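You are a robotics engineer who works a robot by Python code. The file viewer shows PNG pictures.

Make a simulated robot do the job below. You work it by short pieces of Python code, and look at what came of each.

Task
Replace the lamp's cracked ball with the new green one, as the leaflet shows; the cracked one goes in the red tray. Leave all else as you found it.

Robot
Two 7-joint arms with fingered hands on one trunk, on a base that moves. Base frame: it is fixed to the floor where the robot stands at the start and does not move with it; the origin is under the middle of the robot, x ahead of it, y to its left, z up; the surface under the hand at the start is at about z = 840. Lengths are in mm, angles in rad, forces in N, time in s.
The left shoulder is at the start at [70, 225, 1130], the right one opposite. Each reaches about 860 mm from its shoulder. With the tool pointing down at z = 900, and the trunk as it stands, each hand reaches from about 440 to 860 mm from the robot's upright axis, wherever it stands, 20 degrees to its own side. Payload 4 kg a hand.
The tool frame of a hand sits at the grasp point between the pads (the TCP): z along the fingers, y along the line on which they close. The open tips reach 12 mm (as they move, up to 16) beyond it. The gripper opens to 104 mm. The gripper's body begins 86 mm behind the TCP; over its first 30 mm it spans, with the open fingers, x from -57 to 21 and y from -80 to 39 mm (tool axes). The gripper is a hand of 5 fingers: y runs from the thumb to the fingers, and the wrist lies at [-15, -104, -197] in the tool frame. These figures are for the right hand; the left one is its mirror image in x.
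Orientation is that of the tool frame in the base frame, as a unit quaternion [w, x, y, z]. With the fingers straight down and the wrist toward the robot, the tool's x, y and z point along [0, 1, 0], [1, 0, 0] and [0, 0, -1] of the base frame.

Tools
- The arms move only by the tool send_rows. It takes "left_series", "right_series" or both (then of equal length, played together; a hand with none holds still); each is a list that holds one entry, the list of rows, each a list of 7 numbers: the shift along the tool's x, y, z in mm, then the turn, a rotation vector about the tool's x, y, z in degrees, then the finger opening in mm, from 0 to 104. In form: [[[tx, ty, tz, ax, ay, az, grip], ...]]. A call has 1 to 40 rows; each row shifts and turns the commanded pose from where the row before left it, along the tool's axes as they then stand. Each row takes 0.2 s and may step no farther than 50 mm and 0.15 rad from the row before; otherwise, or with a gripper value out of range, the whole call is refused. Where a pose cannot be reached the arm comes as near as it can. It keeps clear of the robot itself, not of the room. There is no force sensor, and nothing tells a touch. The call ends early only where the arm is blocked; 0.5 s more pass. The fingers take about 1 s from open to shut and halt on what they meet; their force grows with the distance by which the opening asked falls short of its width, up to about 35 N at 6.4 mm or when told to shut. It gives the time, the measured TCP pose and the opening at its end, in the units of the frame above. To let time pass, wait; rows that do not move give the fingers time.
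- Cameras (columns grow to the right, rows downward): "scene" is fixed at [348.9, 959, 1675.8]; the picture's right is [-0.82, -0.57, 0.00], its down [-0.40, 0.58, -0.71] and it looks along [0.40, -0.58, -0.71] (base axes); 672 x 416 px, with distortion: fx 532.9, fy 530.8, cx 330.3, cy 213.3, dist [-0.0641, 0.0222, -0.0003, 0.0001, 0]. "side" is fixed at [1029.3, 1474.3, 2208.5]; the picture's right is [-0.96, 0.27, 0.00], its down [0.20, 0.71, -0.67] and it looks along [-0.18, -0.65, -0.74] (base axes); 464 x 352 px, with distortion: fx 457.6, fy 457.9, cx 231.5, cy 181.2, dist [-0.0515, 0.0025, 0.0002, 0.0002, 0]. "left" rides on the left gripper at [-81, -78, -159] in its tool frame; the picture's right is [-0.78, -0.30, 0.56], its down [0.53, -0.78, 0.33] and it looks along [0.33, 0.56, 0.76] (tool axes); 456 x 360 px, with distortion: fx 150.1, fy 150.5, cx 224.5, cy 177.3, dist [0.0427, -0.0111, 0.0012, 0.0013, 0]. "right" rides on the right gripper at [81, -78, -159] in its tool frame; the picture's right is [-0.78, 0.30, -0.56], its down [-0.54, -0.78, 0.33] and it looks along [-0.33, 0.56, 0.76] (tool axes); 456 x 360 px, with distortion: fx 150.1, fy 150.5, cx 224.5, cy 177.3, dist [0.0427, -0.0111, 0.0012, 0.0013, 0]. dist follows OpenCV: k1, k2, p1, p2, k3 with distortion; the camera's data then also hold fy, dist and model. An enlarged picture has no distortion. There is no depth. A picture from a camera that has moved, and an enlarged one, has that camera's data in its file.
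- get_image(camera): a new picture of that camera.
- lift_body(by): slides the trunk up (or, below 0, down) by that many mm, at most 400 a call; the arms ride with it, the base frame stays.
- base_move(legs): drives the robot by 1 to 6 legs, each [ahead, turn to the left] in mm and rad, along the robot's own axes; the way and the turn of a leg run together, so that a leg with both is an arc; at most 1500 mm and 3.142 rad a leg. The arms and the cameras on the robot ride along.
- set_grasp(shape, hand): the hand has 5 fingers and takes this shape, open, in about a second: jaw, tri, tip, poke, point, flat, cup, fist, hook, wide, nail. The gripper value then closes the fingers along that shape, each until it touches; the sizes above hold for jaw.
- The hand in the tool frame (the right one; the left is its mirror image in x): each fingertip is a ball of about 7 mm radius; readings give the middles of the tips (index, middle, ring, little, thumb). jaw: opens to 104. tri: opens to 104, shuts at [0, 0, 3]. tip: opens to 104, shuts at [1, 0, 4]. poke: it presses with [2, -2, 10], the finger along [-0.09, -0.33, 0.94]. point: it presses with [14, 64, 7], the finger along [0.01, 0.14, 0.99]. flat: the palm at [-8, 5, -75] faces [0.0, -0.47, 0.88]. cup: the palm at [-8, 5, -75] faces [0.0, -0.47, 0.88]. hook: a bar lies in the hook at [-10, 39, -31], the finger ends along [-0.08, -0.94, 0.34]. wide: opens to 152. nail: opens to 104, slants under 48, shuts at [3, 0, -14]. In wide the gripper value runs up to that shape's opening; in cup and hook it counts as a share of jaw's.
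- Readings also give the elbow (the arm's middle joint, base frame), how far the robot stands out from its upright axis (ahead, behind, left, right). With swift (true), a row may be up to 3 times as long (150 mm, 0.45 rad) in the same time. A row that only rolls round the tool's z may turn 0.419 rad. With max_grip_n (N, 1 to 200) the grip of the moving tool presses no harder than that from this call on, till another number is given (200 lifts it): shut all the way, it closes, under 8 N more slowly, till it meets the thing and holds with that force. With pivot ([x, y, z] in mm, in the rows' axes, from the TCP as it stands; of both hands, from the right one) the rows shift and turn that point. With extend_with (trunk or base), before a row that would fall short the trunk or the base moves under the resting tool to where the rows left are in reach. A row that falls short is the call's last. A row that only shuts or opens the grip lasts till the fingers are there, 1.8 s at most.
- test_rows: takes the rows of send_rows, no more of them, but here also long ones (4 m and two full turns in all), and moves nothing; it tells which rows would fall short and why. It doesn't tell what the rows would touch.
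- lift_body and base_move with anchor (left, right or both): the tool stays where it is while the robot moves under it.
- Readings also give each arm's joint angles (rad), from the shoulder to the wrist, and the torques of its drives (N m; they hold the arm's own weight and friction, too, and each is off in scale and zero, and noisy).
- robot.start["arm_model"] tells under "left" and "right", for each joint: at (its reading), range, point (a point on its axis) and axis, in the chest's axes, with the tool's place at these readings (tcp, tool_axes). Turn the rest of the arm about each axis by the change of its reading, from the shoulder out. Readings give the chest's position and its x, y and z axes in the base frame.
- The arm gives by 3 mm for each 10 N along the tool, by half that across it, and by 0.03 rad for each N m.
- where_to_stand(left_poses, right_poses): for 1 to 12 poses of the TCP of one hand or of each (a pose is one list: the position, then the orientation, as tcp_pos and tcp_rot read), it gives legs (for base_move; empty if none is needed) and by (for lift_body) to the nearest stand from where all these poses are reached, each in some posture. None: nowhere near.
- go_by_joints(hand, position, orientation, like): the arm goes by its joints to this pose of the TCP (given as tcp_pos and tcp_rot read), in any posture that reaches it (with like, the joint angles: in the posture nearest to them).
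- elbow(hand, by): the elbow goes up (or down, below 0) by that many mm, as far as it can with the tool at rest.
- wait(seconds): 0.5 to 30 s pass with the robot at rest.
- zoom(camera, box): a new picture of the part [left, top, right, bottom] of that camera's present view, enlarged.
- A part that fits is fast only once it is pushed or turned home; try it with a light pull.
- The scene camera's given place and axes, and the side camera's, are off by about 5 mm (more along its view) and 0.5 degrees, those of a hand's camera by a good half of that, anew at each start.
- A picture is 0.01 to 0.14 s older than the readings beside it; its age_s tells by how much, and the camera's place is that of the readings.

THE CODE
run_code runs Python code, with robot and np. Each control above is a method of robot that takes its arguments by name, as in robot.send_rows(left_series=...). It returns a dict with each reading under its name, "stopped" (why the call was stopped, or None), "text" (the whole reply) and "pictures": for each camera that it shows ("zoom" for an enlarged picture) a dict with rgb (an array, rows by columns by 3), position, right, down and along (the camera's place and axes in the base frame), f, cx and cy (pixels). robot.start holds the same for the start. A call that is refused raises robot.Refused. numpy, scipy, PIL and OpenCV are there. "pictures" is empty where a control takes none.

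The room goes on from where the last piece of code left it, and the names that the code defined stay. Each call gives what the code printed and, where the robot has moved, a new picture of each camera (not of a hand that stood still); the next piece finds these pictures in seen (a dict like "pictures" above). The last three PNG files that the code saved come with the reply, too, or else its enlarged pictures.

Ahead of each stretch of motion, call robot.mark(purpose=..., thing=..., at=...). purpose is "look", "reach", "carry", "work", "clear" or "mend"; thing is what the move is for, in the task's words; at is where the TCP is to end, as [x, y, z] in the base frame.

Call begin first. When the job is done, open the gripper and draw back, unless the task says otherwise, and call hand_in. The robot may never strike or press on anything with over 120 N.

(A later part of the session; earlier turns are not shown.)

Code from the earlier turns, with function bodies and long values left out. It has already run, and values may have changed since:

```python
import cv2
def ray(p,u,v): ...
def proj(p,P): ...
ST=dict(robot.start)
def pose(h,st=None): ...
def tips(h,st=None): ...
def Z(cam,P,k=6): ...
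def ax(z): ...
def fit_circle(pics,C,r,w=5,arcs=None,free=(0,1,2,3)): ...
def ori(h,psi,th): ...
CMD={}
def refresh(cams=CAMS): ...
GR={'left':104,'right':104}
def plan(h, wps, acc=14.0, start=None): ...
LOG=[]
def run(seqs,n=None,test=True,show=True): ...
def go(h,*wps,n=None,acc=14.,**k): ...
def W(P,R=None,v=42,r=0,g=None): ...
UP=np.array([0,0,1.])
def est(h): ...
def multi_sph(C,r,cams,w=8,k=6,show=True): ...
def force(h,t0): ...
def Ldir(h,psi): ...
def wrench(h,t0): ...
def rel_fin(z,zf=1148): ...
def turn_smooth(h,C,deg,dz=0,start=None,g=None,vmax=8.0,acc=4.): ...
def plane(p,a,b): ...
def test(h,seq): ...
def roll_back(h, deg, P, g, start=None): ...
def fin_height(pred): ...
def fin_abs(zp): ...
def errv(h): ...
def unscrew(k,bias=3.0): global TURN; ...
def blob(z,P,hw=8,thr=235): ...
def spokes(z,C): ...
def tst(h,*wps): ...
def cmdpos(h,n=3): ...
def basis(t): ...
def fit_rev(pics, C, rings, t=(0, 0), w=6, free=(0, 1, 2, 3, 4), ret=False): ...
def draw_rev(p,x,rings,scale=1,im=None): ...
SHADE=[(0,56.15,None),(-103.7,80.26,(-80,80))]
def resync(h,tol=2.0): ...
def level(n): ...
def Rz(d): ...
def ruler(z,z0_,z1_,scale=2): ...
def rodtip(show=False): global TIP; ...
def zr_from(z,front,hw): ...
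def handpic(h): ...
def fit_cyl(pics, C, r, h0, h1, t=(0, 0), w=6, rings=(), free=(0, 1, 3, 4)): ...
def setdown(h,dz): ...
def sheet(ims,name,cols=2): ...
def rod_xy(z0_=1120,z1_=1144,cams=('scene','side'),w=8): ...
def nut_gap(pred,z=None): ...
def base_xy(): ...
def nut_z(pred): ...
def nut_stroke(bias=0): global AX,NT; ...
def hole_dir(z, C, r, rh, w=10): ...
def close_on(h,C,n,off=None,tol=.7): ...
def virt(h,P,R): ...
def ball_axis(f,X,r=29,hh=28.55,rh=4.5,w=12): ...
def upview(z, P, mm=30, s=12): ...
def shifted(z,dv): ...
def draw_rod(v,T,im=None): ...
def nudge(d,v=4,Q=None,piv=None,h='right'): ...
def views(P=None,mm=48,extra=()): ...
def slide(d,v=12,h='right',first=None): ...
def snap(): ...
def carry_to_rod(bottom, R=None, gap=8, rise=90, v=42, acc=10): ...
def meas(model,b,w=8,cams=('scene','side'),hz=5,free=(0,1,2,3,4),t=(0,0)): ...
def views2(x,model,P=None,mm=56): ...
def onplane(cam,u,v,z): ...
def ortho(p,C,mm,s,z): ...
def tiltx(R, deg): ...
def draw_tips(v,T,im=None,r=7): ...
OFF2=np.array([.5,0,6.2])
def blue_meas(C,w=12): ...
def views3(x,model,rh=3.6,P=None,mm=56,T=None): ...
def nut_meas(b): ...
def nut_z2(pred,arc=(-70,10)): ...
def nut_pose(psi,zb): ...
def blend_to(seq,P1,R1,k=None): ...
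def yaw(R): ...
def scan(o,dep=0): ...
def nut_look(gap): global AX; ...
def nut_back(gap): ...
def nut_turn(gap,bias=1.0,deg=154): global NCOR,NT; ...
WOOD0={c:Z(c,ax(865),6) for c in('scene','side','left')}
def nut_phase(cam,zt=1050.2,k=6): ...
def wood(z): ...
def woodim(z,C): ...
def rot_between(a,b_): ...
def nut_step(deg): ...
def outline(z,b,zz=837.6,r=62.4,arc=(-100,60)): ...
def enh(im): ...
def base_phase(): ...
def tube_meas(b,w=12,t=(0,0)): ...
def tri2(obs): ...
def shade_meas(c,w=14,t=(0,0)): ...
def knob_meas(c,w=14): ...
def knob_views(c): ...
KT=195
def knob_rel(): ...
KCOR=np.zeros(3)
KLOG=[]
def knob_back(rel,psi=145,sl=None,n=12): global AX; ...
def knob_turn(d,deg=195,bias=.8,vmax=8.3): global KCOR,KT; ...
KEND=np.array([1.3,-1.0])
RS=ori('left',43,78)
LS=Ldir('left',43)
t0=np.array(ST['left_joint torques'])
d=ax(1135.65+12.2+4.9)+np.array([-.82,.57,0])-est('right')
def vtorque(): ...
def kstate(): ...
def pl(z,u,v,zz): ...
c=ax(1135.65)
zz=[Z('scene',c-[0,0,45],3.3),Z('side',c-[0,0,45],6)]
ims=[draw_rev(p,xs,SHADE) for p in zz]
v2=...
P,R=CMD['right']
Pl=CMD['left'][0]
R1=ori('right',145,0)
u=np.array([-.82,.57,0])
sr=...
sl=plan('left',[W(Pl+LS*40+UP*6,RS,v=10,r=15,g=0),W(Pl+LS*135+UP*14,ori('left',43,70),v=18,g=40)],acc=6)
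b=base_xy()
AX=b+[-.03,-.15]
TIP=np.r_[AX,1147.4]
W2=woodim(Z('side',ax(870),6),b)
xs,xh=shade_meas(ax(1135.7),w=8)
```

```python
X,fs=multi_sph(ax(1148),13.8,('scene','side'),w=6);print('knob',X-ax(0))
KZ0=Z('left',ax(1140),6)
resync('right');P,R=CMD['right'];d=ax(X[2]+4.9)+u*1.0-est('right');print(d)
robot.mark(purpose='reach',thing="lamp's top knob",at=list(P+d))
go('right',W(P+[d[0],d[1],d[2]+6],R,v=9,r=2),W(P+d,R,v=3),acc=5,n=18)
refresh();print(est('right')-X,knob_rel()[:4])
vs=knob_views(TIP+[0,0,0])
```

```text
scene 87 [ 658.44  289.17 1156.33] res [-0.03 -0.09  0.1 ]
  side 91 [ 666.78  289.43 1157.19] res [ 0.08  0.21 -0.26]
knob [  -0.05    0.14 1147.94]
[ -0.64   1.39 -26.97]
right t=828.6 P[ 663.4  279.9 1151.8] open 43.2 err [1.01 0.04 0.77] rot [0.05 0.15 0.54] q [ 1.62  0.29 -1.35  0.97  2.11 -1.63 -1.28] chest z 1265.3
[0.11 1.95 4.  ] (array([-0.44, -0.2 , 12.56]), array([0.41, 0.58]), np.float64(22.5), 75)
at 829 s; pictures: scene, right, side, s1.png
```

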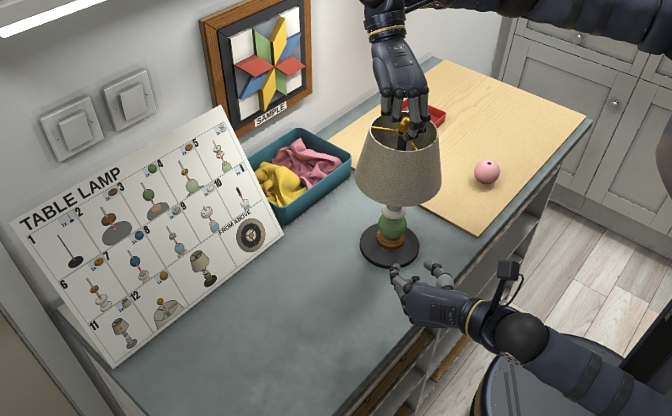

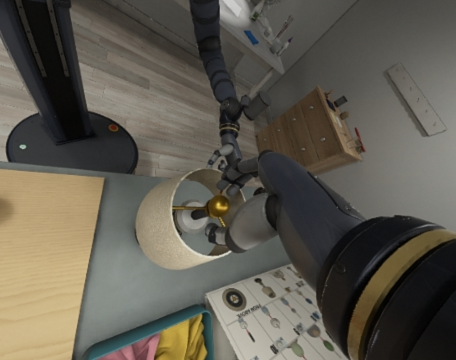

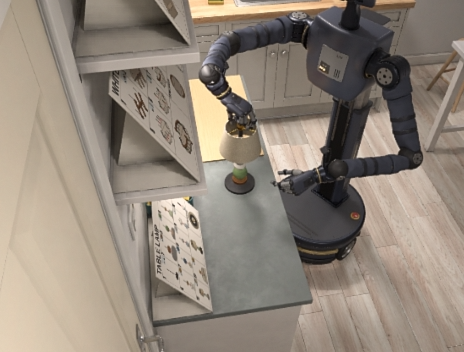

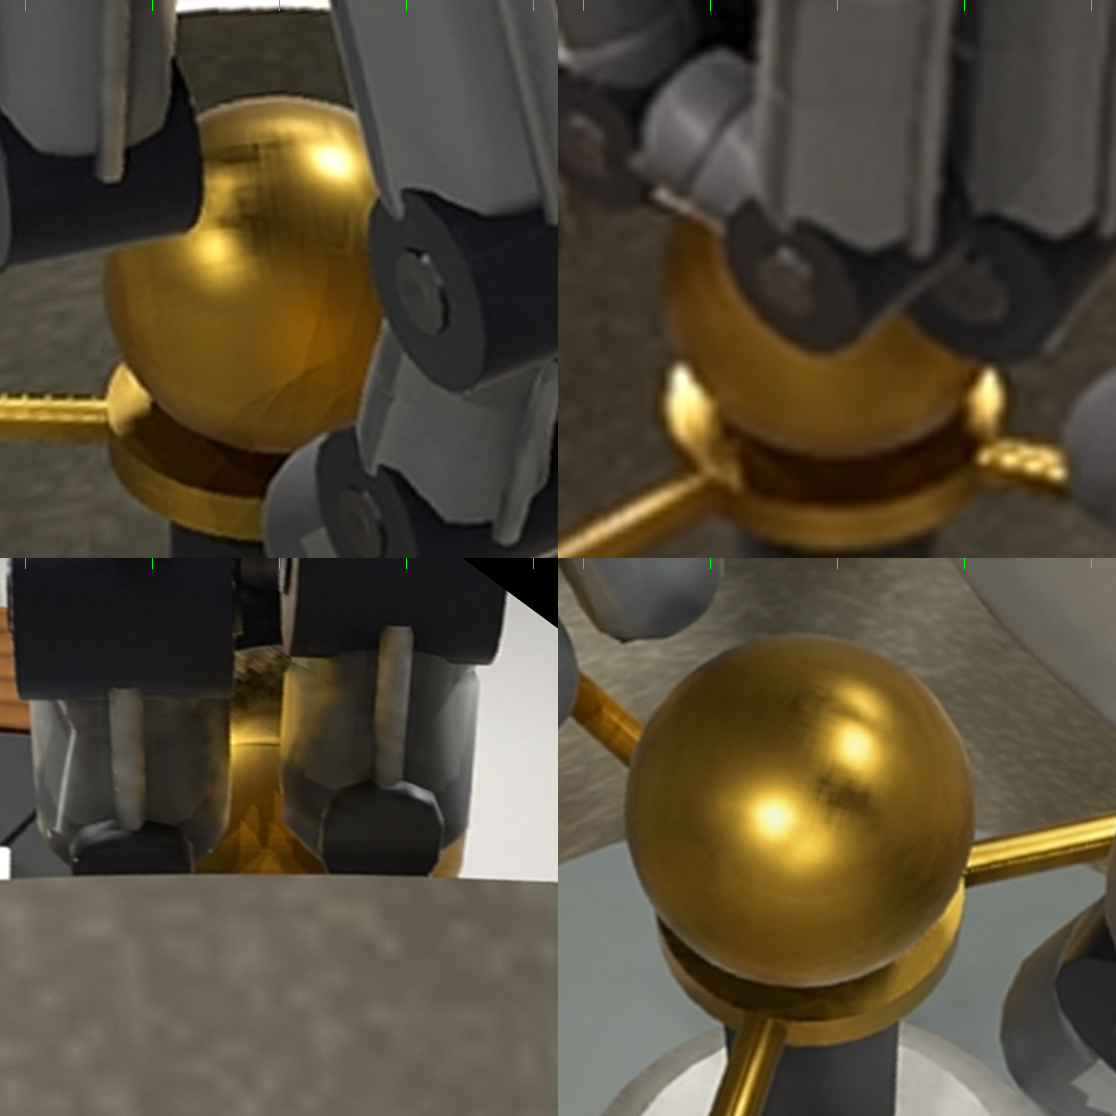

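```python
import inspect
KT=1365
refresh()
r_,dxy,sp,nn,z=knob_rel()
u=np.array([np.cos(np.radians(145)),np.sin(np.radians(145)),0])
d=ax(1135.65+r_[2]+5.0)+u*1.0-est('right')
print('rel',r_,'d',d,'KCOR',KCOR,'KEND',KEND, 'cmd',CMD['right'][0], yaw(CMD['right'][1]))
robot.mark(purpose='work',thing='knob of the lamp',at=[float(v) for v in CMD['right'][0]+d])
knob_turn(d,deg=195,bias=.8)
kstate()
knob_views(ax(1147))
```

```text
rel [-0.45 -0.21 12.56] d [-0.88 -1.52  1.27] KCOR [ 0.3  -0.26 -0.93] KEND [ 1.3 -1. ] cmd [ 662.39  279.86 1151.03] 145.00000000000003
   end: rel 11.94 shade [ 0.87 -0.  ] spokes 22.5 tcp [1.03 1.16 4.72] err [-0.62  1.88  1.12] tq [-0.9, -1.39, -0.06]
KT 1560 yaw -49.3 err 0.75 rel 11.94 shade [ 0.86 -0.  ] spokes 22.5 tcp [1.03 1.16 4.72] tq [-0.9, -1.39, -0.06] tips [[9.0, 14.8, 2.8], [-9.6, 15.0, 4.4], [-2.6, -19.3, 3.7]] left [ 0.61  0.81 -1.53] base [663.75 278.39] [np.float64(0.4), np.float64(0.9)]
at 836 s; pictures: scene, right, side, s1.png
```

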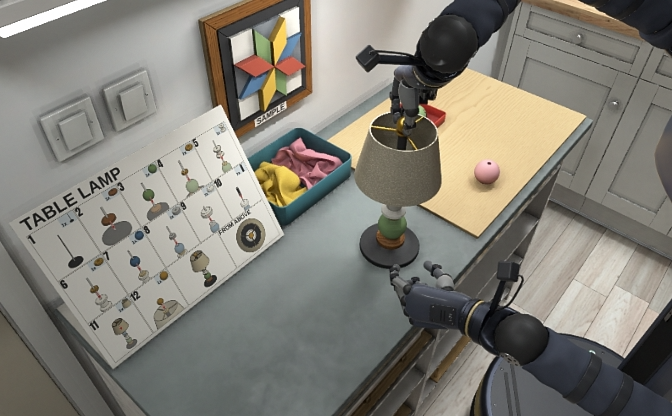

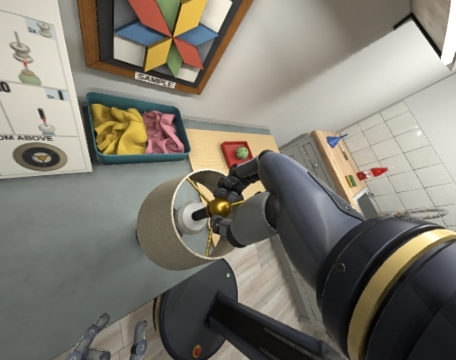

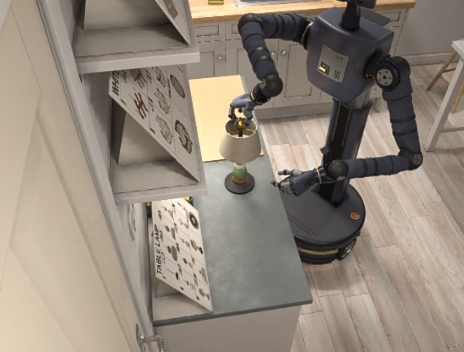

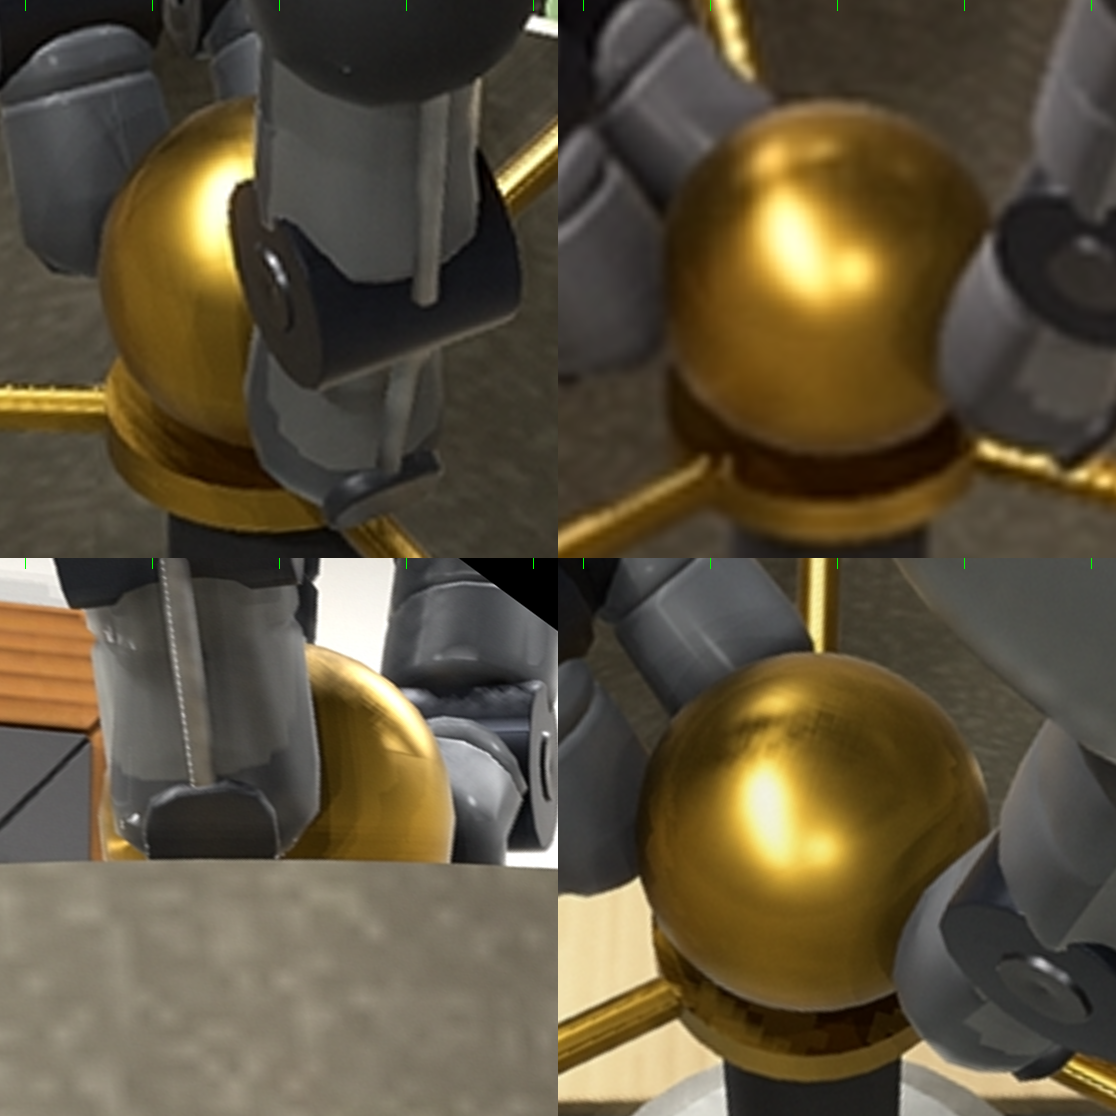

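```python
rel,d=knob_back(11.8,psi=145,n=18)
print(rel,d)
print(multi_sph(ax(1147.4),13.8,('scene','side'),w=6))
kstate()
knob_views(ax(1147));
```

```text
62],
        [240, 215, 164],
        [240, 216, 164]],

       [[194, 190, 184],
        [194, 190, 183],
        [195, 190, 184],
        ...,
        [240, 215, 164],
        [241, 217, 165],
        [240, 217, 165]],

       ...,

       [[ 46,  62,  68],
        [ 46,  62,  67],
        [ 47,  63,  68],
        ...,
        [246, 225, 174],
        [247, 226, 176],
        [248, 226, 176]],

       [[ 47,  63,  69],
        [ 46,  62,  67],
        [ 45,  62,  67],
        ...,
        [249, 228, 177],
        [246, 226, 174],
        [246, 225, 173]],

       [[ 47,  62,  69],
        [ 46,  62,  68],
        [ 41,  59,  65],
        ...,
        [246, 225, 174],
        [245, 225, 172],
        [245, 224, 170]]], shape=(416, 672, 3), dtype=uint8)}, 'cam': 'scene'}, 'X': array([ 658.63,  288.89, 1155.43]), 'e': array([-0.17,  0.01, -0.11]), 'o': array([ 347.42,  960.58, 1675.01]), 'dw': array([ 0.34, -0.74, -0.57]), 'cam': 'scene', 'im': array([[[197, 192, 186],
        [197, 191, 186],
        [196, 190, 185],
        ...,
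        [236, 211, 160],
        [237, 213, 162],
        [239, 214, 163]],

       [[196, 191, 185],
        [195, 191, 184],
        [195, 190, 184],
        ...,
        [238, 213, 162],
        [240, 215, 164],
        [240, 216, 164]],

       [[194, 190, 184],
        [194, 190, 183],
        [195, 190, 184],
        ...,
        [240, 215, 164],
        [241, 217, 165],
        [240, 217, 165]],

       ...,

       [[ 46,  62,  68],
        [ 46,  62,  67],
        [ 47,  63,  68],
        ...,
        [246, 225, 174],
        [247, 226, 176],
        [248, 226, 176]],

       [[ 47,  63,  69],
        [ 46,  62,  67],
        [ 45,  62,  67],
        ...,
        [249, 228, 177],
        [246, 226, 174],
        [246, 225, 173]],

       [[ 47,  62,  69],
        [ 46,  62,  68],
        [ 41,  59,  65],
        ...,
        [246, 225, 174],
        [245, 225, 172],
        [245, 224, 170]]], shape=(416, 672, 3), dtype=uint8)}, {'uv': array([232.05, 179.38]), 'al': np.float64(0.008261913932175265), 'pts': array([[252.37, 188.07],
       [251.41, 190.23],
       [250.85, 191.26],
       [250.52, 192.46],
       [250.16, 193.68],
       [249.58, 194.77],
       [247.5 , 196.15],
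       [246.63, 196.96],
       [245.77, 197.8 ],
       [244.82, 198.53],
       [243.88, 199.26],
       [242.75, 199.69],
       [241.71, 200.27],
       [240.54, 200.56],
       [239.4 , 200.84],
       [238.35, 201.35],
       [237.18, 201.52],
       [236.06, 201.78],
       [234.95, 202.19],
       [233.79, 202.28],
       [232.62, 202.21],
       [231.47, 202.24],
       [230.31, 202.2 ],
       [229.21, 201.71],
       [228.06, 201.69],
       [226.93, 201.54],
       [225.81, 201.34],
       [224.7 , 201.02],
       [223.64, 200.59],
       [222.52, 200.3 ],
       [221.55, 199.67],
       [220.46, 199.28],
       [219.58, 198.5 ],
       [218.69, 197.79],
       [214.65, 195.33],
       [214.42, 193.99],
       [213.57, 193.18],
       [213.01, 192.16],
       [212.51, 191.11],
       [211.99, 190.09],
       [209.77, 187.2 ],
       [209.6 , 186.  ],
       [209.54, 184.79],
       [209.5 , 183.6 ],
       [209.38, 182.43],
       [209.54, 181.25],
       [209.55, 180.1 ],
       [209.6 , 178.94],
       [209.66, 177.79],
       [209.59, 176.6 ],
       [209.53, 175.4 ],
       [209.52, 174.17],
       [209.62, 172.95],
       [210.02, 171.8 ],
       [210.57, 170.72],
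       [211.39, 169.78],
       [212.38, 168.99],
       [218.36, 161.9 ],
       [219.35, 161.27],
       [220.24, 160.49],
       [221.13, 159.63],
       [222.35, 159.43],
       [224.  , 156.9 ],
       [226.63, 157.15],
       [241.13, 158.16],
       [243.4 , 159.19],
       [245.48, 160.58],
       [250.11, 164.79],
       [252.63, 170.5 ],
       [253.55, 171.45],
       [254.22, 172.54],
       [254.56, 173.75],
       [254.85, 174.98],
       [255.21, 176.2 ]]), 'n': 74, 'd': array([ 0.02, -0.12,  0.99]), 'z': {'position': array([1028.96, 1476.95, 2212.94]), 'right': array([-0.96,  0.27,  0.  ]), 'down': array([ 0.2 ,  0.71, -0.68]), 'along': array([-0.18, -0.65, -0.74]), 'f': 2736.7, 'cx': 176.9, 'cy': 517.6, 'age_s': 0.092, 'rgb': array([[[252, 212, 157],
        [250, 210, 155],
        [246, 205, 151],
        ...,
        [138, 127, 116],
        [137, 127, 115],
        [139, 128, 115]],

       [[252, 213, 158],
        [250, 211, 156],
        [247, 207, 152],
        ...,
        [138, 127, 116],
        [138, 128, 115],
        [139, 128, 115]],

       [[252, 214, 159],
        [250, 212, 156],
        [248, 208, 152],
        ...,
        [138, 127, 116],
        [137, 126, 114],
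        [139, 127, 115]],

       ...,

       [[255, 233, 178],
        [255, 231, 177],
        [254, 229, 174],
        ...,
        [235, 223, 209],
        [238, 226, 212],
        [237, 225, 211]],

       [[255, 233, 178],
        [255, 233, 178],
        [255, 231, 176],
        ...,
        [233, 221, 207],
        [237, 225, 211],
        [236, 224, 210]],

       [[255, 233, 179],
        [255, 233, 178],
        [254, 230, 175],
        ...,
        [233, 220, 207],
        [237, 224, 210],
        [236, 224, 210]]], shape=(354, 464, 3), dtype=uint8), 'raw': {'position': array([1029.3, 1474.3, 2208.5]), 'right': array([-0.96,  0.27,  0.  ]), 'down': array([ 0.2 ,  0.71, -0.67]), 'along': array([-0.18, -0.65, -0.74]), 'f': 2736.7, 'cx': 176.9, 'cy': 517.6, 'age_s': 0.092, 'rgb': array([[[252, 212, 157],
        [250, 210, 155],
        [246, 205, 151],
        ...,
        [138, 127, 116],
        [137, 127, 115],
        [139, 128, 115]],

       [[252, 213, 158],
        [250, 211, 156],
        [247, 207, 152],
        ...,
        [138, 127, 116],
        [138, 128, 115],
        [139, 128, 115]],

       [[252, 214, 159],
        [250, 212, 156],
        [248, 208, 152],
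        ...,
        [138, 127, 116],
        [137, 126, 114],
        [139, 127, 115]],

       ...,

       [[255, 233, 178],
        [255, 231, 177],
        [254, 229, 174],
        ...,
        [235, 223, 209],
        [238, 226, 212],
        [237, 225, 211]],

       [[255, 233, 178],
        [255, 233, 178],
        [255, 231, 176],
        ...,
        [233, 221, 207],
        [237, 225, 211],
        [236, 224, 210]],

       [[255, 233, 179],
        [255, 233, 178],
        [254, 230, 175],
        ...,
        [233, 220, 207],
        [237, 224, 210],
        [236, 224, 210]]], shape=(354, 464, 3), dtype=uint8)}, 'cam': 'side'}, 'X': array([ 658.04,  260.47, 1130.06]), 'e': array([ 0.03,  0.69, -0.79]), 'o': array([1028.96, 1476.95, 2212.94]), 'dw': array([-0.22, -0.73, -0.65]), 'cam': 'side', 'im': array([[[252, 212, 157],
        [250, 210, 155],
        [246, 205, 151],
        ...,
        [138, 127, 116],
        [137, 127, 115],
        [139, 128, 115]],

       [[252, 213, 158],
        [250, 211, 156],
        [247, 207, 152],
        ...,
        [138, 127, 116],
        [138, 128, 115],
        [139, 128, 115]],

       [[252, 214, 159],
        [250, 212, 156],
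        [248, 208, 152],
        ...,
        [138, 127, 116],
        [137, 126, 114],
        [139, 127, 115]],

       ...,

       [[255, 233, 178],
        [255, 231, 177],
        [254, 229, 174],
        ...,
        [235, 223, 209],
        [238, 226, 212],
        [237, 225, 211]],

       [[255, 233, 178],
        [255, 233, 178],
        [255, 231, 176],
        ...,
        [233, 221, 207],
        [237, 225, 211],
        [236, 224, 210]],

       [[255, 233, 179],
        [255, 233, 178],
        [254, 230, 175],
        ...,
        [233, 220, 207],
        [237, 224, 210],
        [236, 224, 210]]], shape=(354, 464, 3), dtype=uint8)}])
KT 1560 yaw 145.8 err 0.79 rel 11.92 shade [0.17 0.58] spokes 22.0 tcp [-0.5  -0.27  6.45] tq [0.55, 0.09, -0.09] tips [[9.3, 29.0, 4.7], [-7.5, 29.7, 3.7], [-0.7, -30.7, 3.1]] left [ 1.84  0.56 -0.79] base [663.64 278.49] [np.float64(1.3), np.float64(0.8)]
at 839 s; pictures: scene, right, side, s1.png
```

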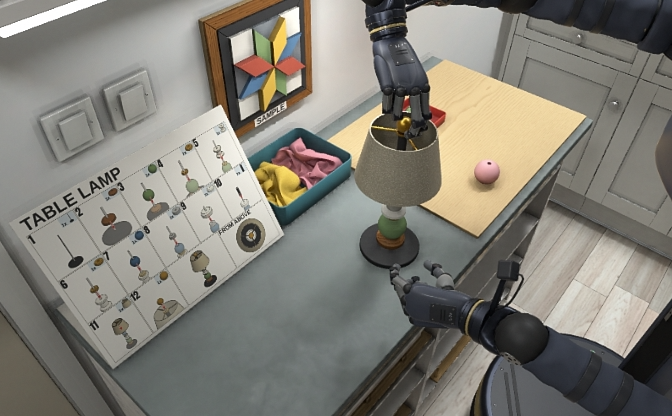

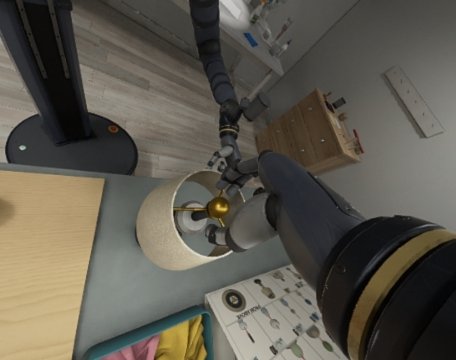

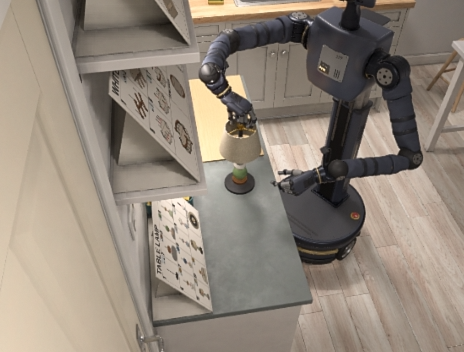

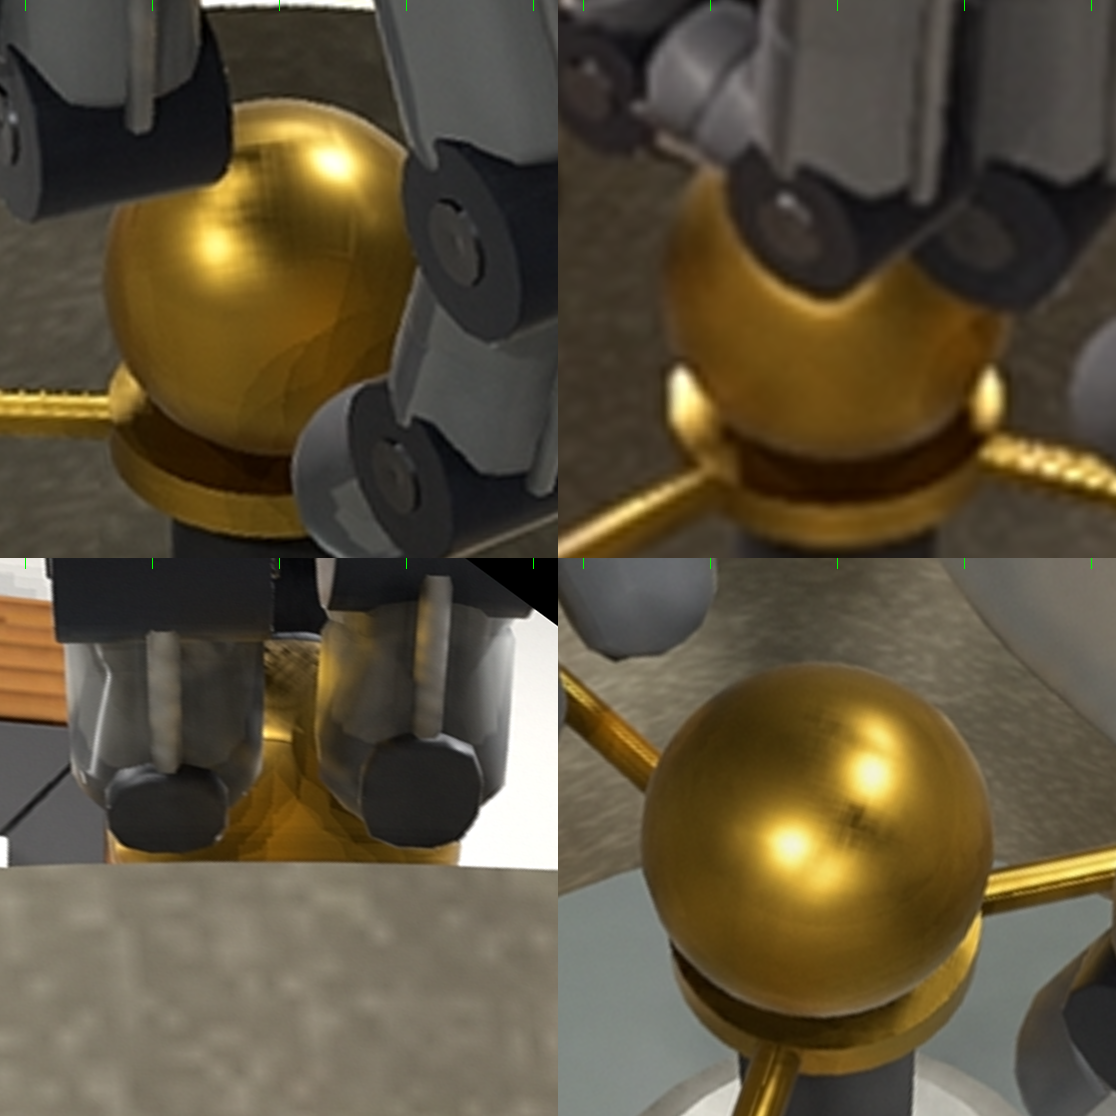

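```python
print(rel,d)
knob_turn(d+np.array([0,0,-.3]),deg=90,bias=.8)
kstate()
print('lamp yaw',rot_between(woodim(WOOD0['side'],[640.6,304.3]),woodim(Z('side',ax(870),6),base_xy())))
knob_views(ax(1147));
```

```text
11.918058778783234 [-0.32  0.84 -1.05]
   end: rel 11.75 shade [0.18 0.6 ] spokes 20.0 tcp [0.2  0.01 4.6 ] err [0.25 0.17 1.88] tq [-0.73, -0.64, -0.18]
KT 1650 yaw 55.8 err 0.81 rel 11.75 shade [0.18 0.61] spokes 20.0 tcp [0.2  0.01 4.6 ] tq [-0.73, -0.64, -0.18] tips [[10.9, 13.7, 5.6], [-8.2, 15.8, 4.6], [-1.4, -19.3, 3.5]] left [ 0.87  0.88 -1.51] base [663.67 278.46] [np.float64(1.0), np.float64(0.7)]
lamp yaw (np.float64(0.9406280908150749), np.float64(-4.0))
at 843 s; pictures: scene, right, side, s1.png
```

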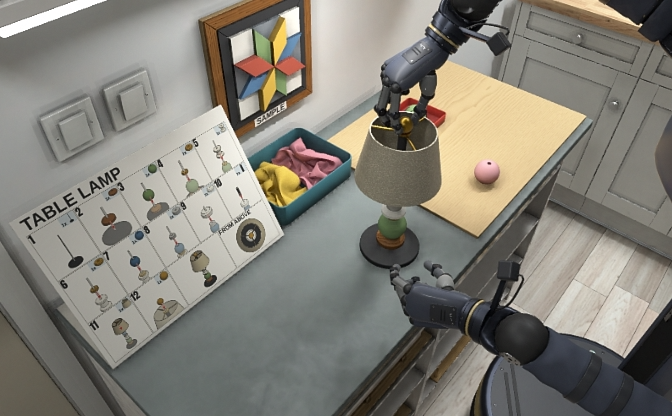

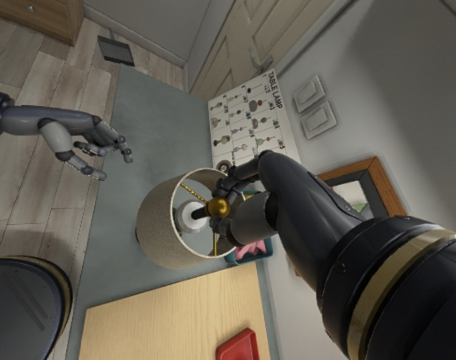

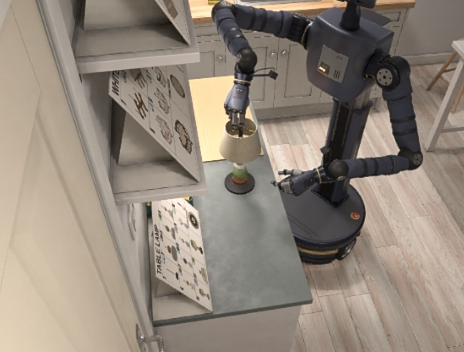

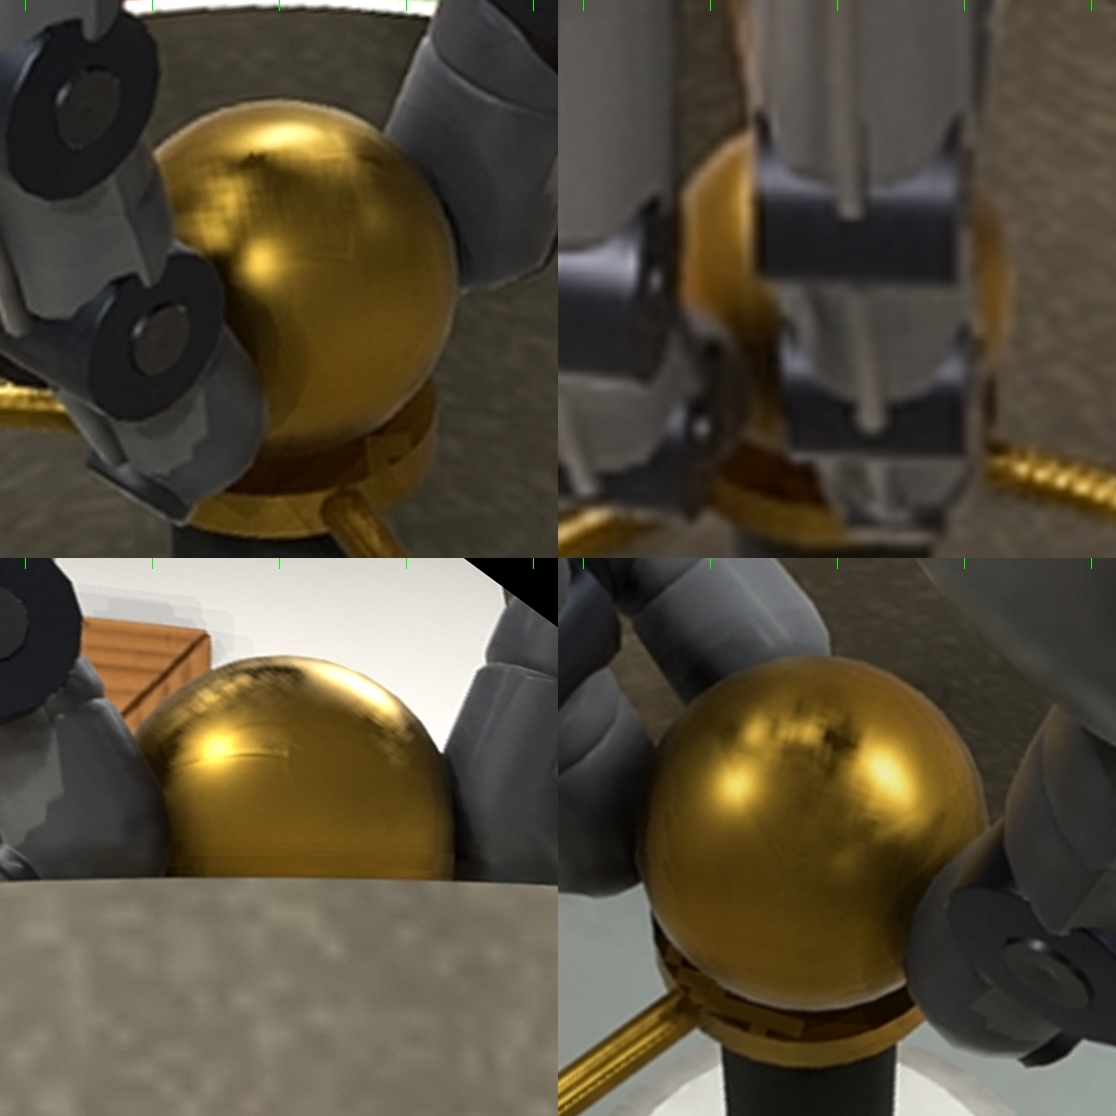

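```python
def kstep(deg):
    global KT
    P,R=CMD['right']
    run({'right':turn_smooth('right',P,-deg,dz=-deg/360,g=0)},show=False);KT+=deg;refresh();kstate()
    print('lamp yaw',rot_between(woodim(WOOD0['side'],[640.6,304.3]),woodim(Z('side',ax(870),6),base_xy())))
kstep(35)
knob_views(ax(1147));
```

```text
KT 1685 yaw 20.9 err 0.87 rel 11.77 shade [0.18 0.66] spokes 17.5 tcp [0.1  0.77 4.29] tq [-0.5, -0.9, -0.1] tips [[10.2, 14.2, 4.1], [-8.8, 15.9, 2.8], [-2.2, -18.9, 2.4]] left [ 1.79  1.45 -0.88] base [663.7  278.45] [np.float64(1.1), np.float64(0.7)]
lamp yaw (np.float64(0.9416834014486669), np.float64(-4.0))
at 845 s; pictures: scene, right, side, s1.png
```

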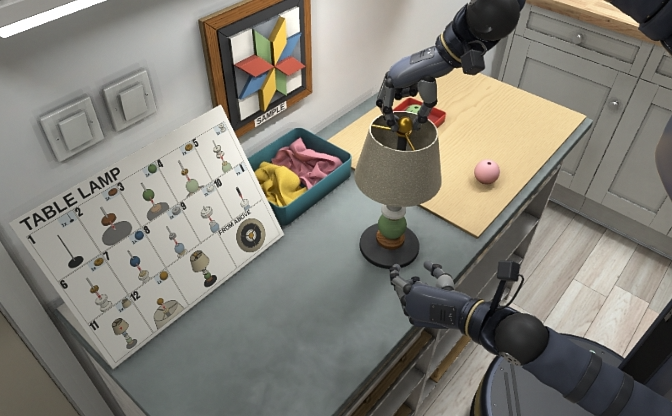

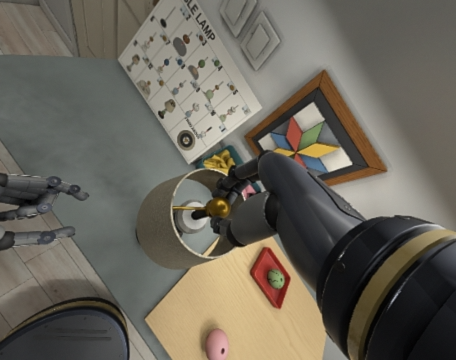

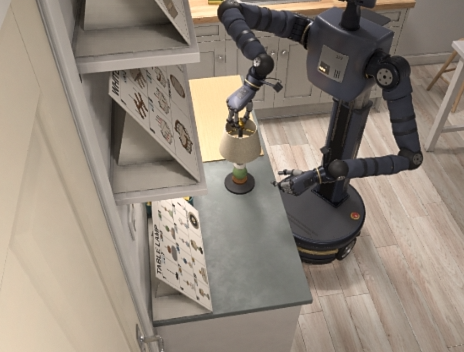

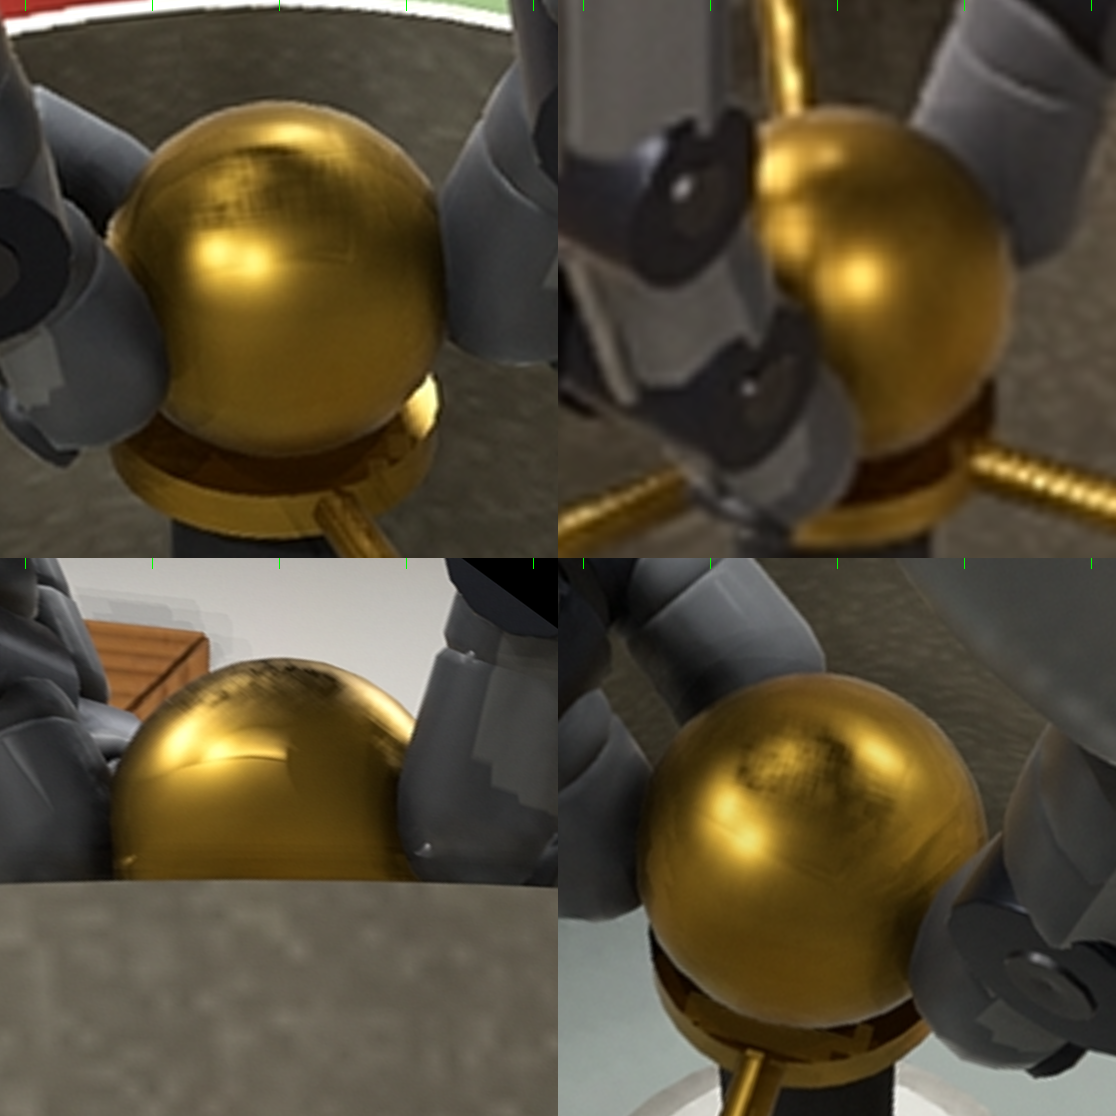

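```python
kstep(35)
knob_views(ax(1147));
```

```text
KT 1720 yaw -14.1 err 0.94 rel 11.66 shade [ 2.32 -1.71] spokes 12.5 tcp [ 0.82 -0.53  5.26] tq [-0.01, -0.99, -0.04] tips [[11.1, 13.0, 4.4], [-8.8, 15.9, 2.8], [-2.2, -18.9, 2.4]] left [ 1.74  1.56 -0.78] base [665.94 276.14] [np.float64(4.1), np.float64(4.7)]
lamp yaw (np.float64(0.8796279862228333), np.float64(-7.0))
at 847 s; pictures: scene, right, side, s1.png
```

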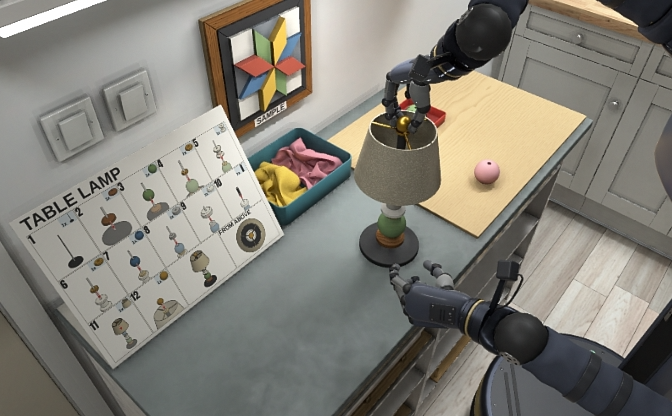

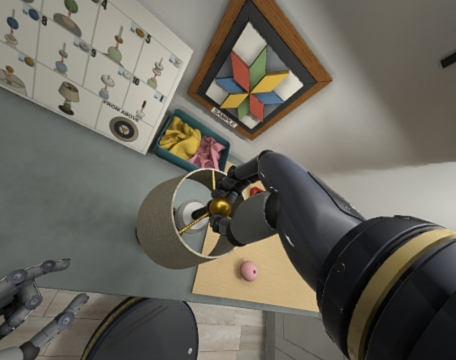

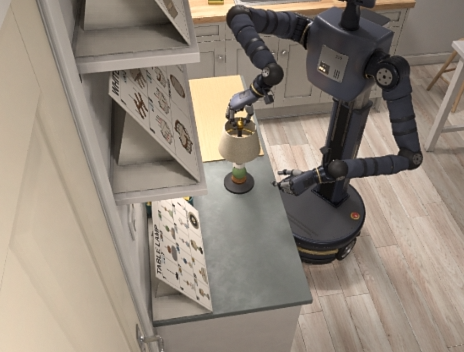

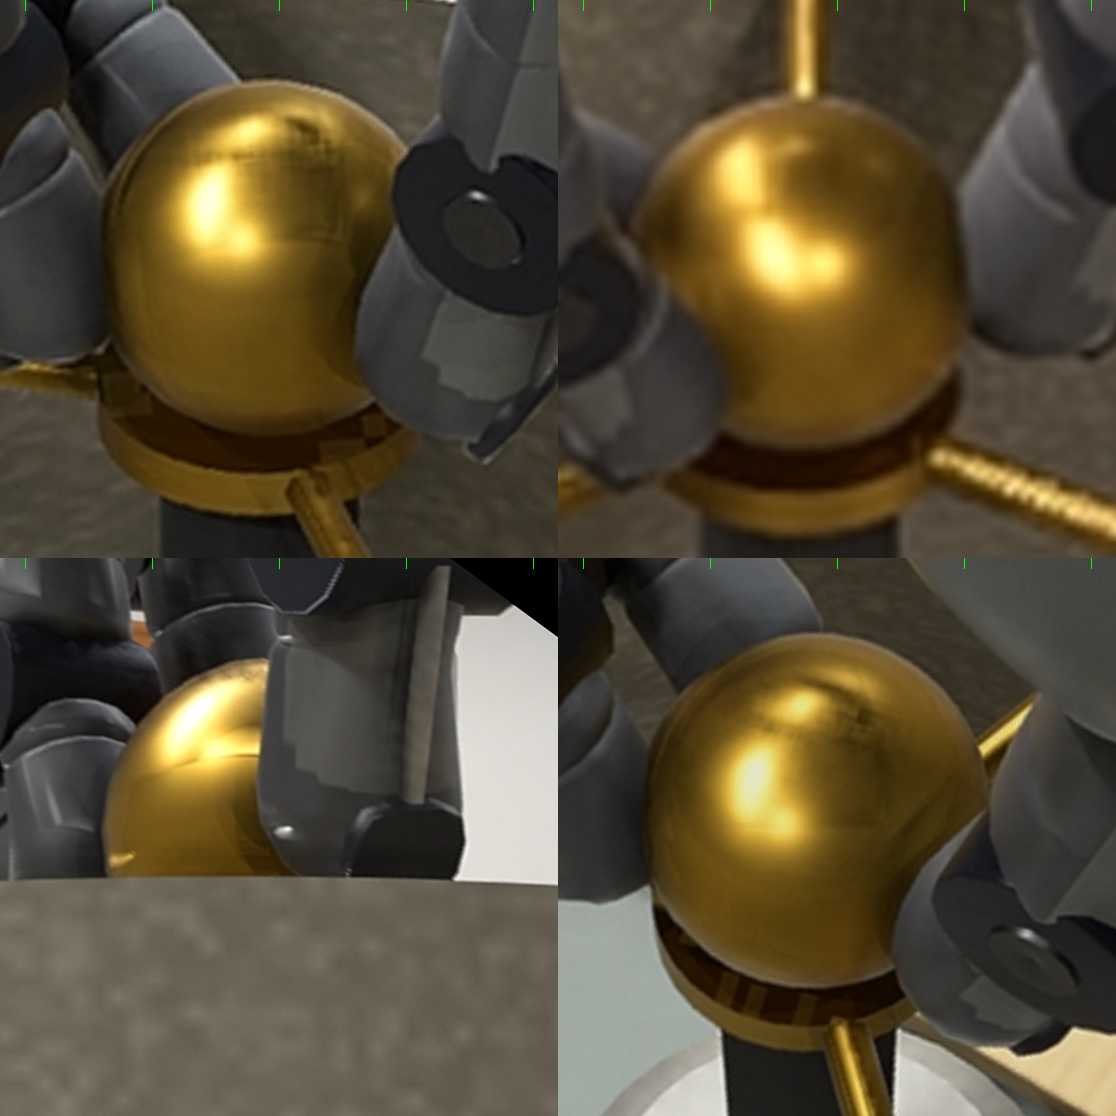

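```python
refresh()
print('errv',errv('right'),'cmd',CMD['right'][0],'est',est('right'))
print({k:v for k,v in ST.items() if k.startswith('right') or 'chest' in k})
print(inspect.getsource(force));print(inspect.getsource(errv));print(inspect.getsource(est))
for l in LOG[-8:]:
    print(l[0],l[1][0],round(yaw(l[1][1]),1),l[2][0],round(yaw(l[2][1]),1),l[3][0] if isinstance(l[3],tuple) else l[3])
print(KLOG)
b=base_xy();print(b)
ims=[Z(c,np.r_[b,860],6)['rgb'] for c in ('scene','side','left')]
sheet(ims,'s1.png',2)
```

```text
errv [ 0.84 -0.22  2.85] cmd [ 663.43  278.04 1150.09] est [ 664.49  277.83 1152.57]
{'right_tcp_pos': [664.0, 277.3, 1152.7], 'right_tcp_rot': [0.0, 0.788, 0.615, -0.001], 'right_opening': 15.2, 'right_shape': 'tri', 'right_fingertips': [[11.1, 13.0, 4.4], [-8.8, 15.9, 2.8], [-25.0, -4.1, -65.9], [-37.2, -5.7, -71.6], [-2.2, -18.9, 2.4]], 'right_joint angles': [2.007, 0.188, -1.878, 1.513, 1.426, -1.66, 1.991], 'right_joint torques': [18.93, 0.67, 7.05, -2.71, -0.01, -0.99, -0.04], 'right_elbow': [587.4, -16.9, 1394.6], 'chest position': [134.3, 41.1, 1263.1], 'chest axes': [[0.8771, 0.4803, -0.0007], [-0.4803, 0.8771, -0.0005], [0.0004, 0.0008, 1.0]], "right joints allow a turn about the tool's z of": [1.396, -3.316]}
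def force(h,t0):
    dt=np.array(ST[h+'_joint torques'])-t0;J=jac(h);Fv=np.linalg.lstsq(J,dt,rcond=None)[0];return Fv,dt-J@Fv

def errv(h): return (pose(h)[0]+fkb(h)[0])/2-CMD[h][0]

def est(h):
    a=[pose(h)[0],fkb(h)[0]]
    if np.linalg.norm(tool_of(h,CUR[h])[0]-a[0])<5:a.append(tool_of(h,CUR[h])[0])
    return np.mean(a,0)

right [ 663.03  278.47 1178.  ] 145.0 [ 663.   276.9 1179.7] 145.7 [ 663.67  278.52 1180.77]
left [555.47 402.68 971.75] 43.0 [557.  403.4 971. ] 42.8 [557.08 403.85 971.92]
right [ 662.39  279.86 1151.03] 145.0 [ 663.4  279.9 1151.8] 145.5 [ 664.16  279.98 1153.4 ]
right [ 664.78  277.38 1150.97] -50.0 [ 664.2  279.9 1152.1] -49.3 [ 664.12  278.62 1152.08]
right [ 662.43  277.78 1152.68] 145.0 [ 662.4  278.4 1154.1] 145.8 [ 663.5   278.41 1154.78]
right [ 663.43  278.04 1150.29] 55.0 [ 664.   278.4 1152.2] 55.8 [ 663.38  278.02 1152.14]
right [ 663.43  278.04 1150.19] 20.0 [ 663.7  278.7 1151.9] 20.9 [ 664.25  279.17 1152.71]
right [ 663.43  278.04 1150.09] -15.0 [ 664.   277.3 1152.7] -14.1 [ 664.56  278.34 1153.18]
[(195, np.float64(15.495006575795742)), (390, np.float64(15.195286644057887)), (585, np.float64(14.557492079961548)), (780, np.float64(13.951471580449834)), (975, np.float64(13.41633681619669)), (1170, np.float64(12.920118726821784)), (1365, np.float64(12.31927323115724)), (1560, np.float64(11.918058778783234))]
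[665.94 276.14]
at 847 s; pictures: s1.png
```

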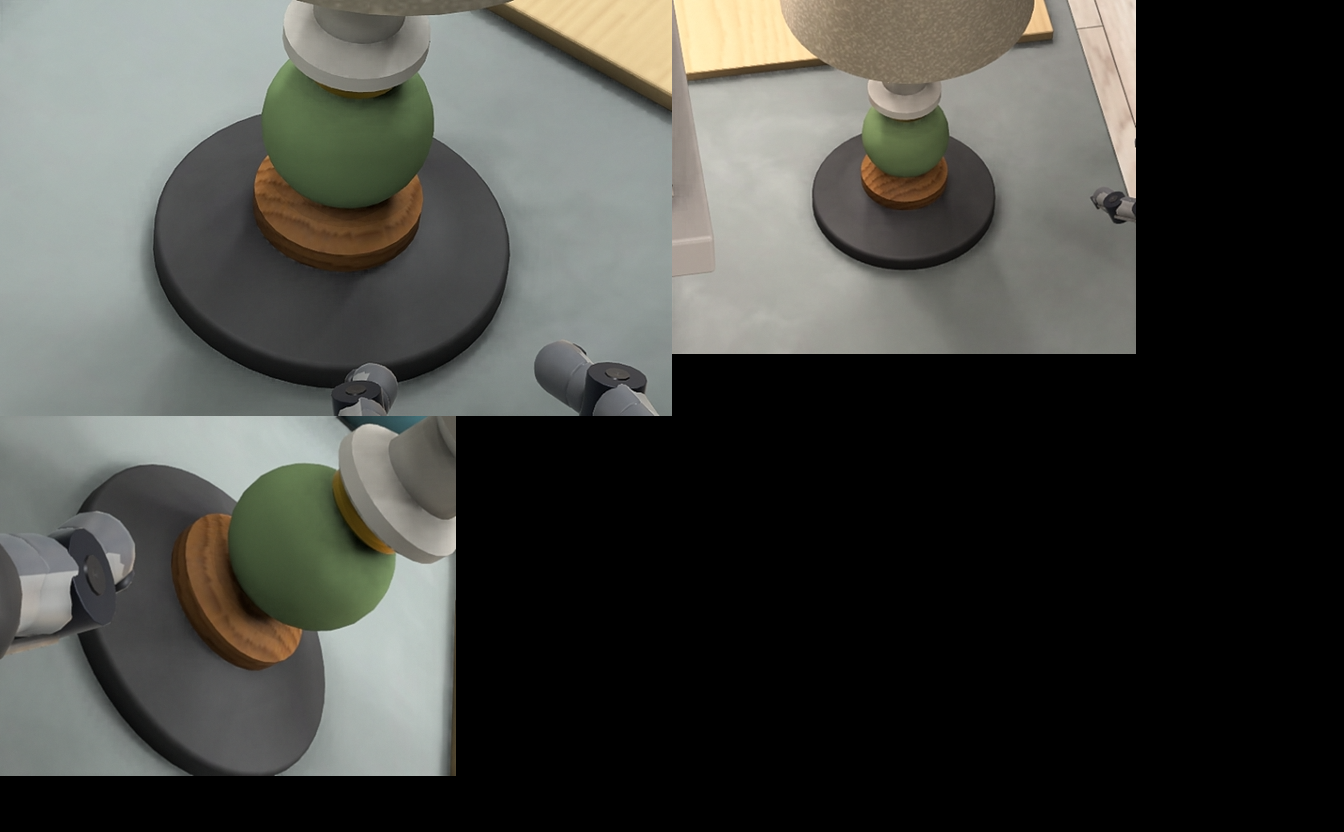

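```python
AX=base_xy()+[-.03,-.15]
print('AX',AX,'left tips',ST['left_fingertips'],ST['left_shape'],ST['left_opening'],GR)
# base top height: fit the wood disc's lower edge and the foot's top
zs=Z('scene',ax(850),6);zd=Z('side',ax(850),6);zl=Z('left',ax(850),5)
ims=[]
for z in (zs,zd,zl):
    im=z['rgb'].copy()
    for (r,h,col) in [(62.4,837.6,(255,0,0)),(59,850,(0,255,0)),(30,850,(0,255,255))]:
        for a in np.radians(np.arange(0,360,6)):
            u,v=proj(z,np.r_[AX+r*np.array([np.cos(a),np.sin(a)]),h]);cv2.circle(im,(int(round(u)),int(round(v))),1,col,-1)
    ims.append(im)
sheet(ims,'s1.png',2)
RLp=ori('left',43,55);Lp=Ldir('left',43)
PADL=ax(858)+Lp*46
PLp=PADL-RLp@(OFF2*[-1,1,1])
print(PLp)
sl=plan('left',[W(PLp+Lp*25+UP*40,RLp,r=30,g=36),W(PLp+UP*7,RLp,v=20)])
print(len(sl));print(test('left',sl))
```

```text
AX [665.91 275.99] left tips [[-0.4, 27.5, 4.6], [8.8, -3.5, -46.7], [25.1, -6.9, -54.1], [36.0, -7.5, -61.5], [0.0, -27.8, 2.9]] tip 40.8 {'left': 40, 'right': 0}
[630.88 313.56 861.15]
7
every row is in reach
at 847 s; pictures: scene, side, s1.png
```

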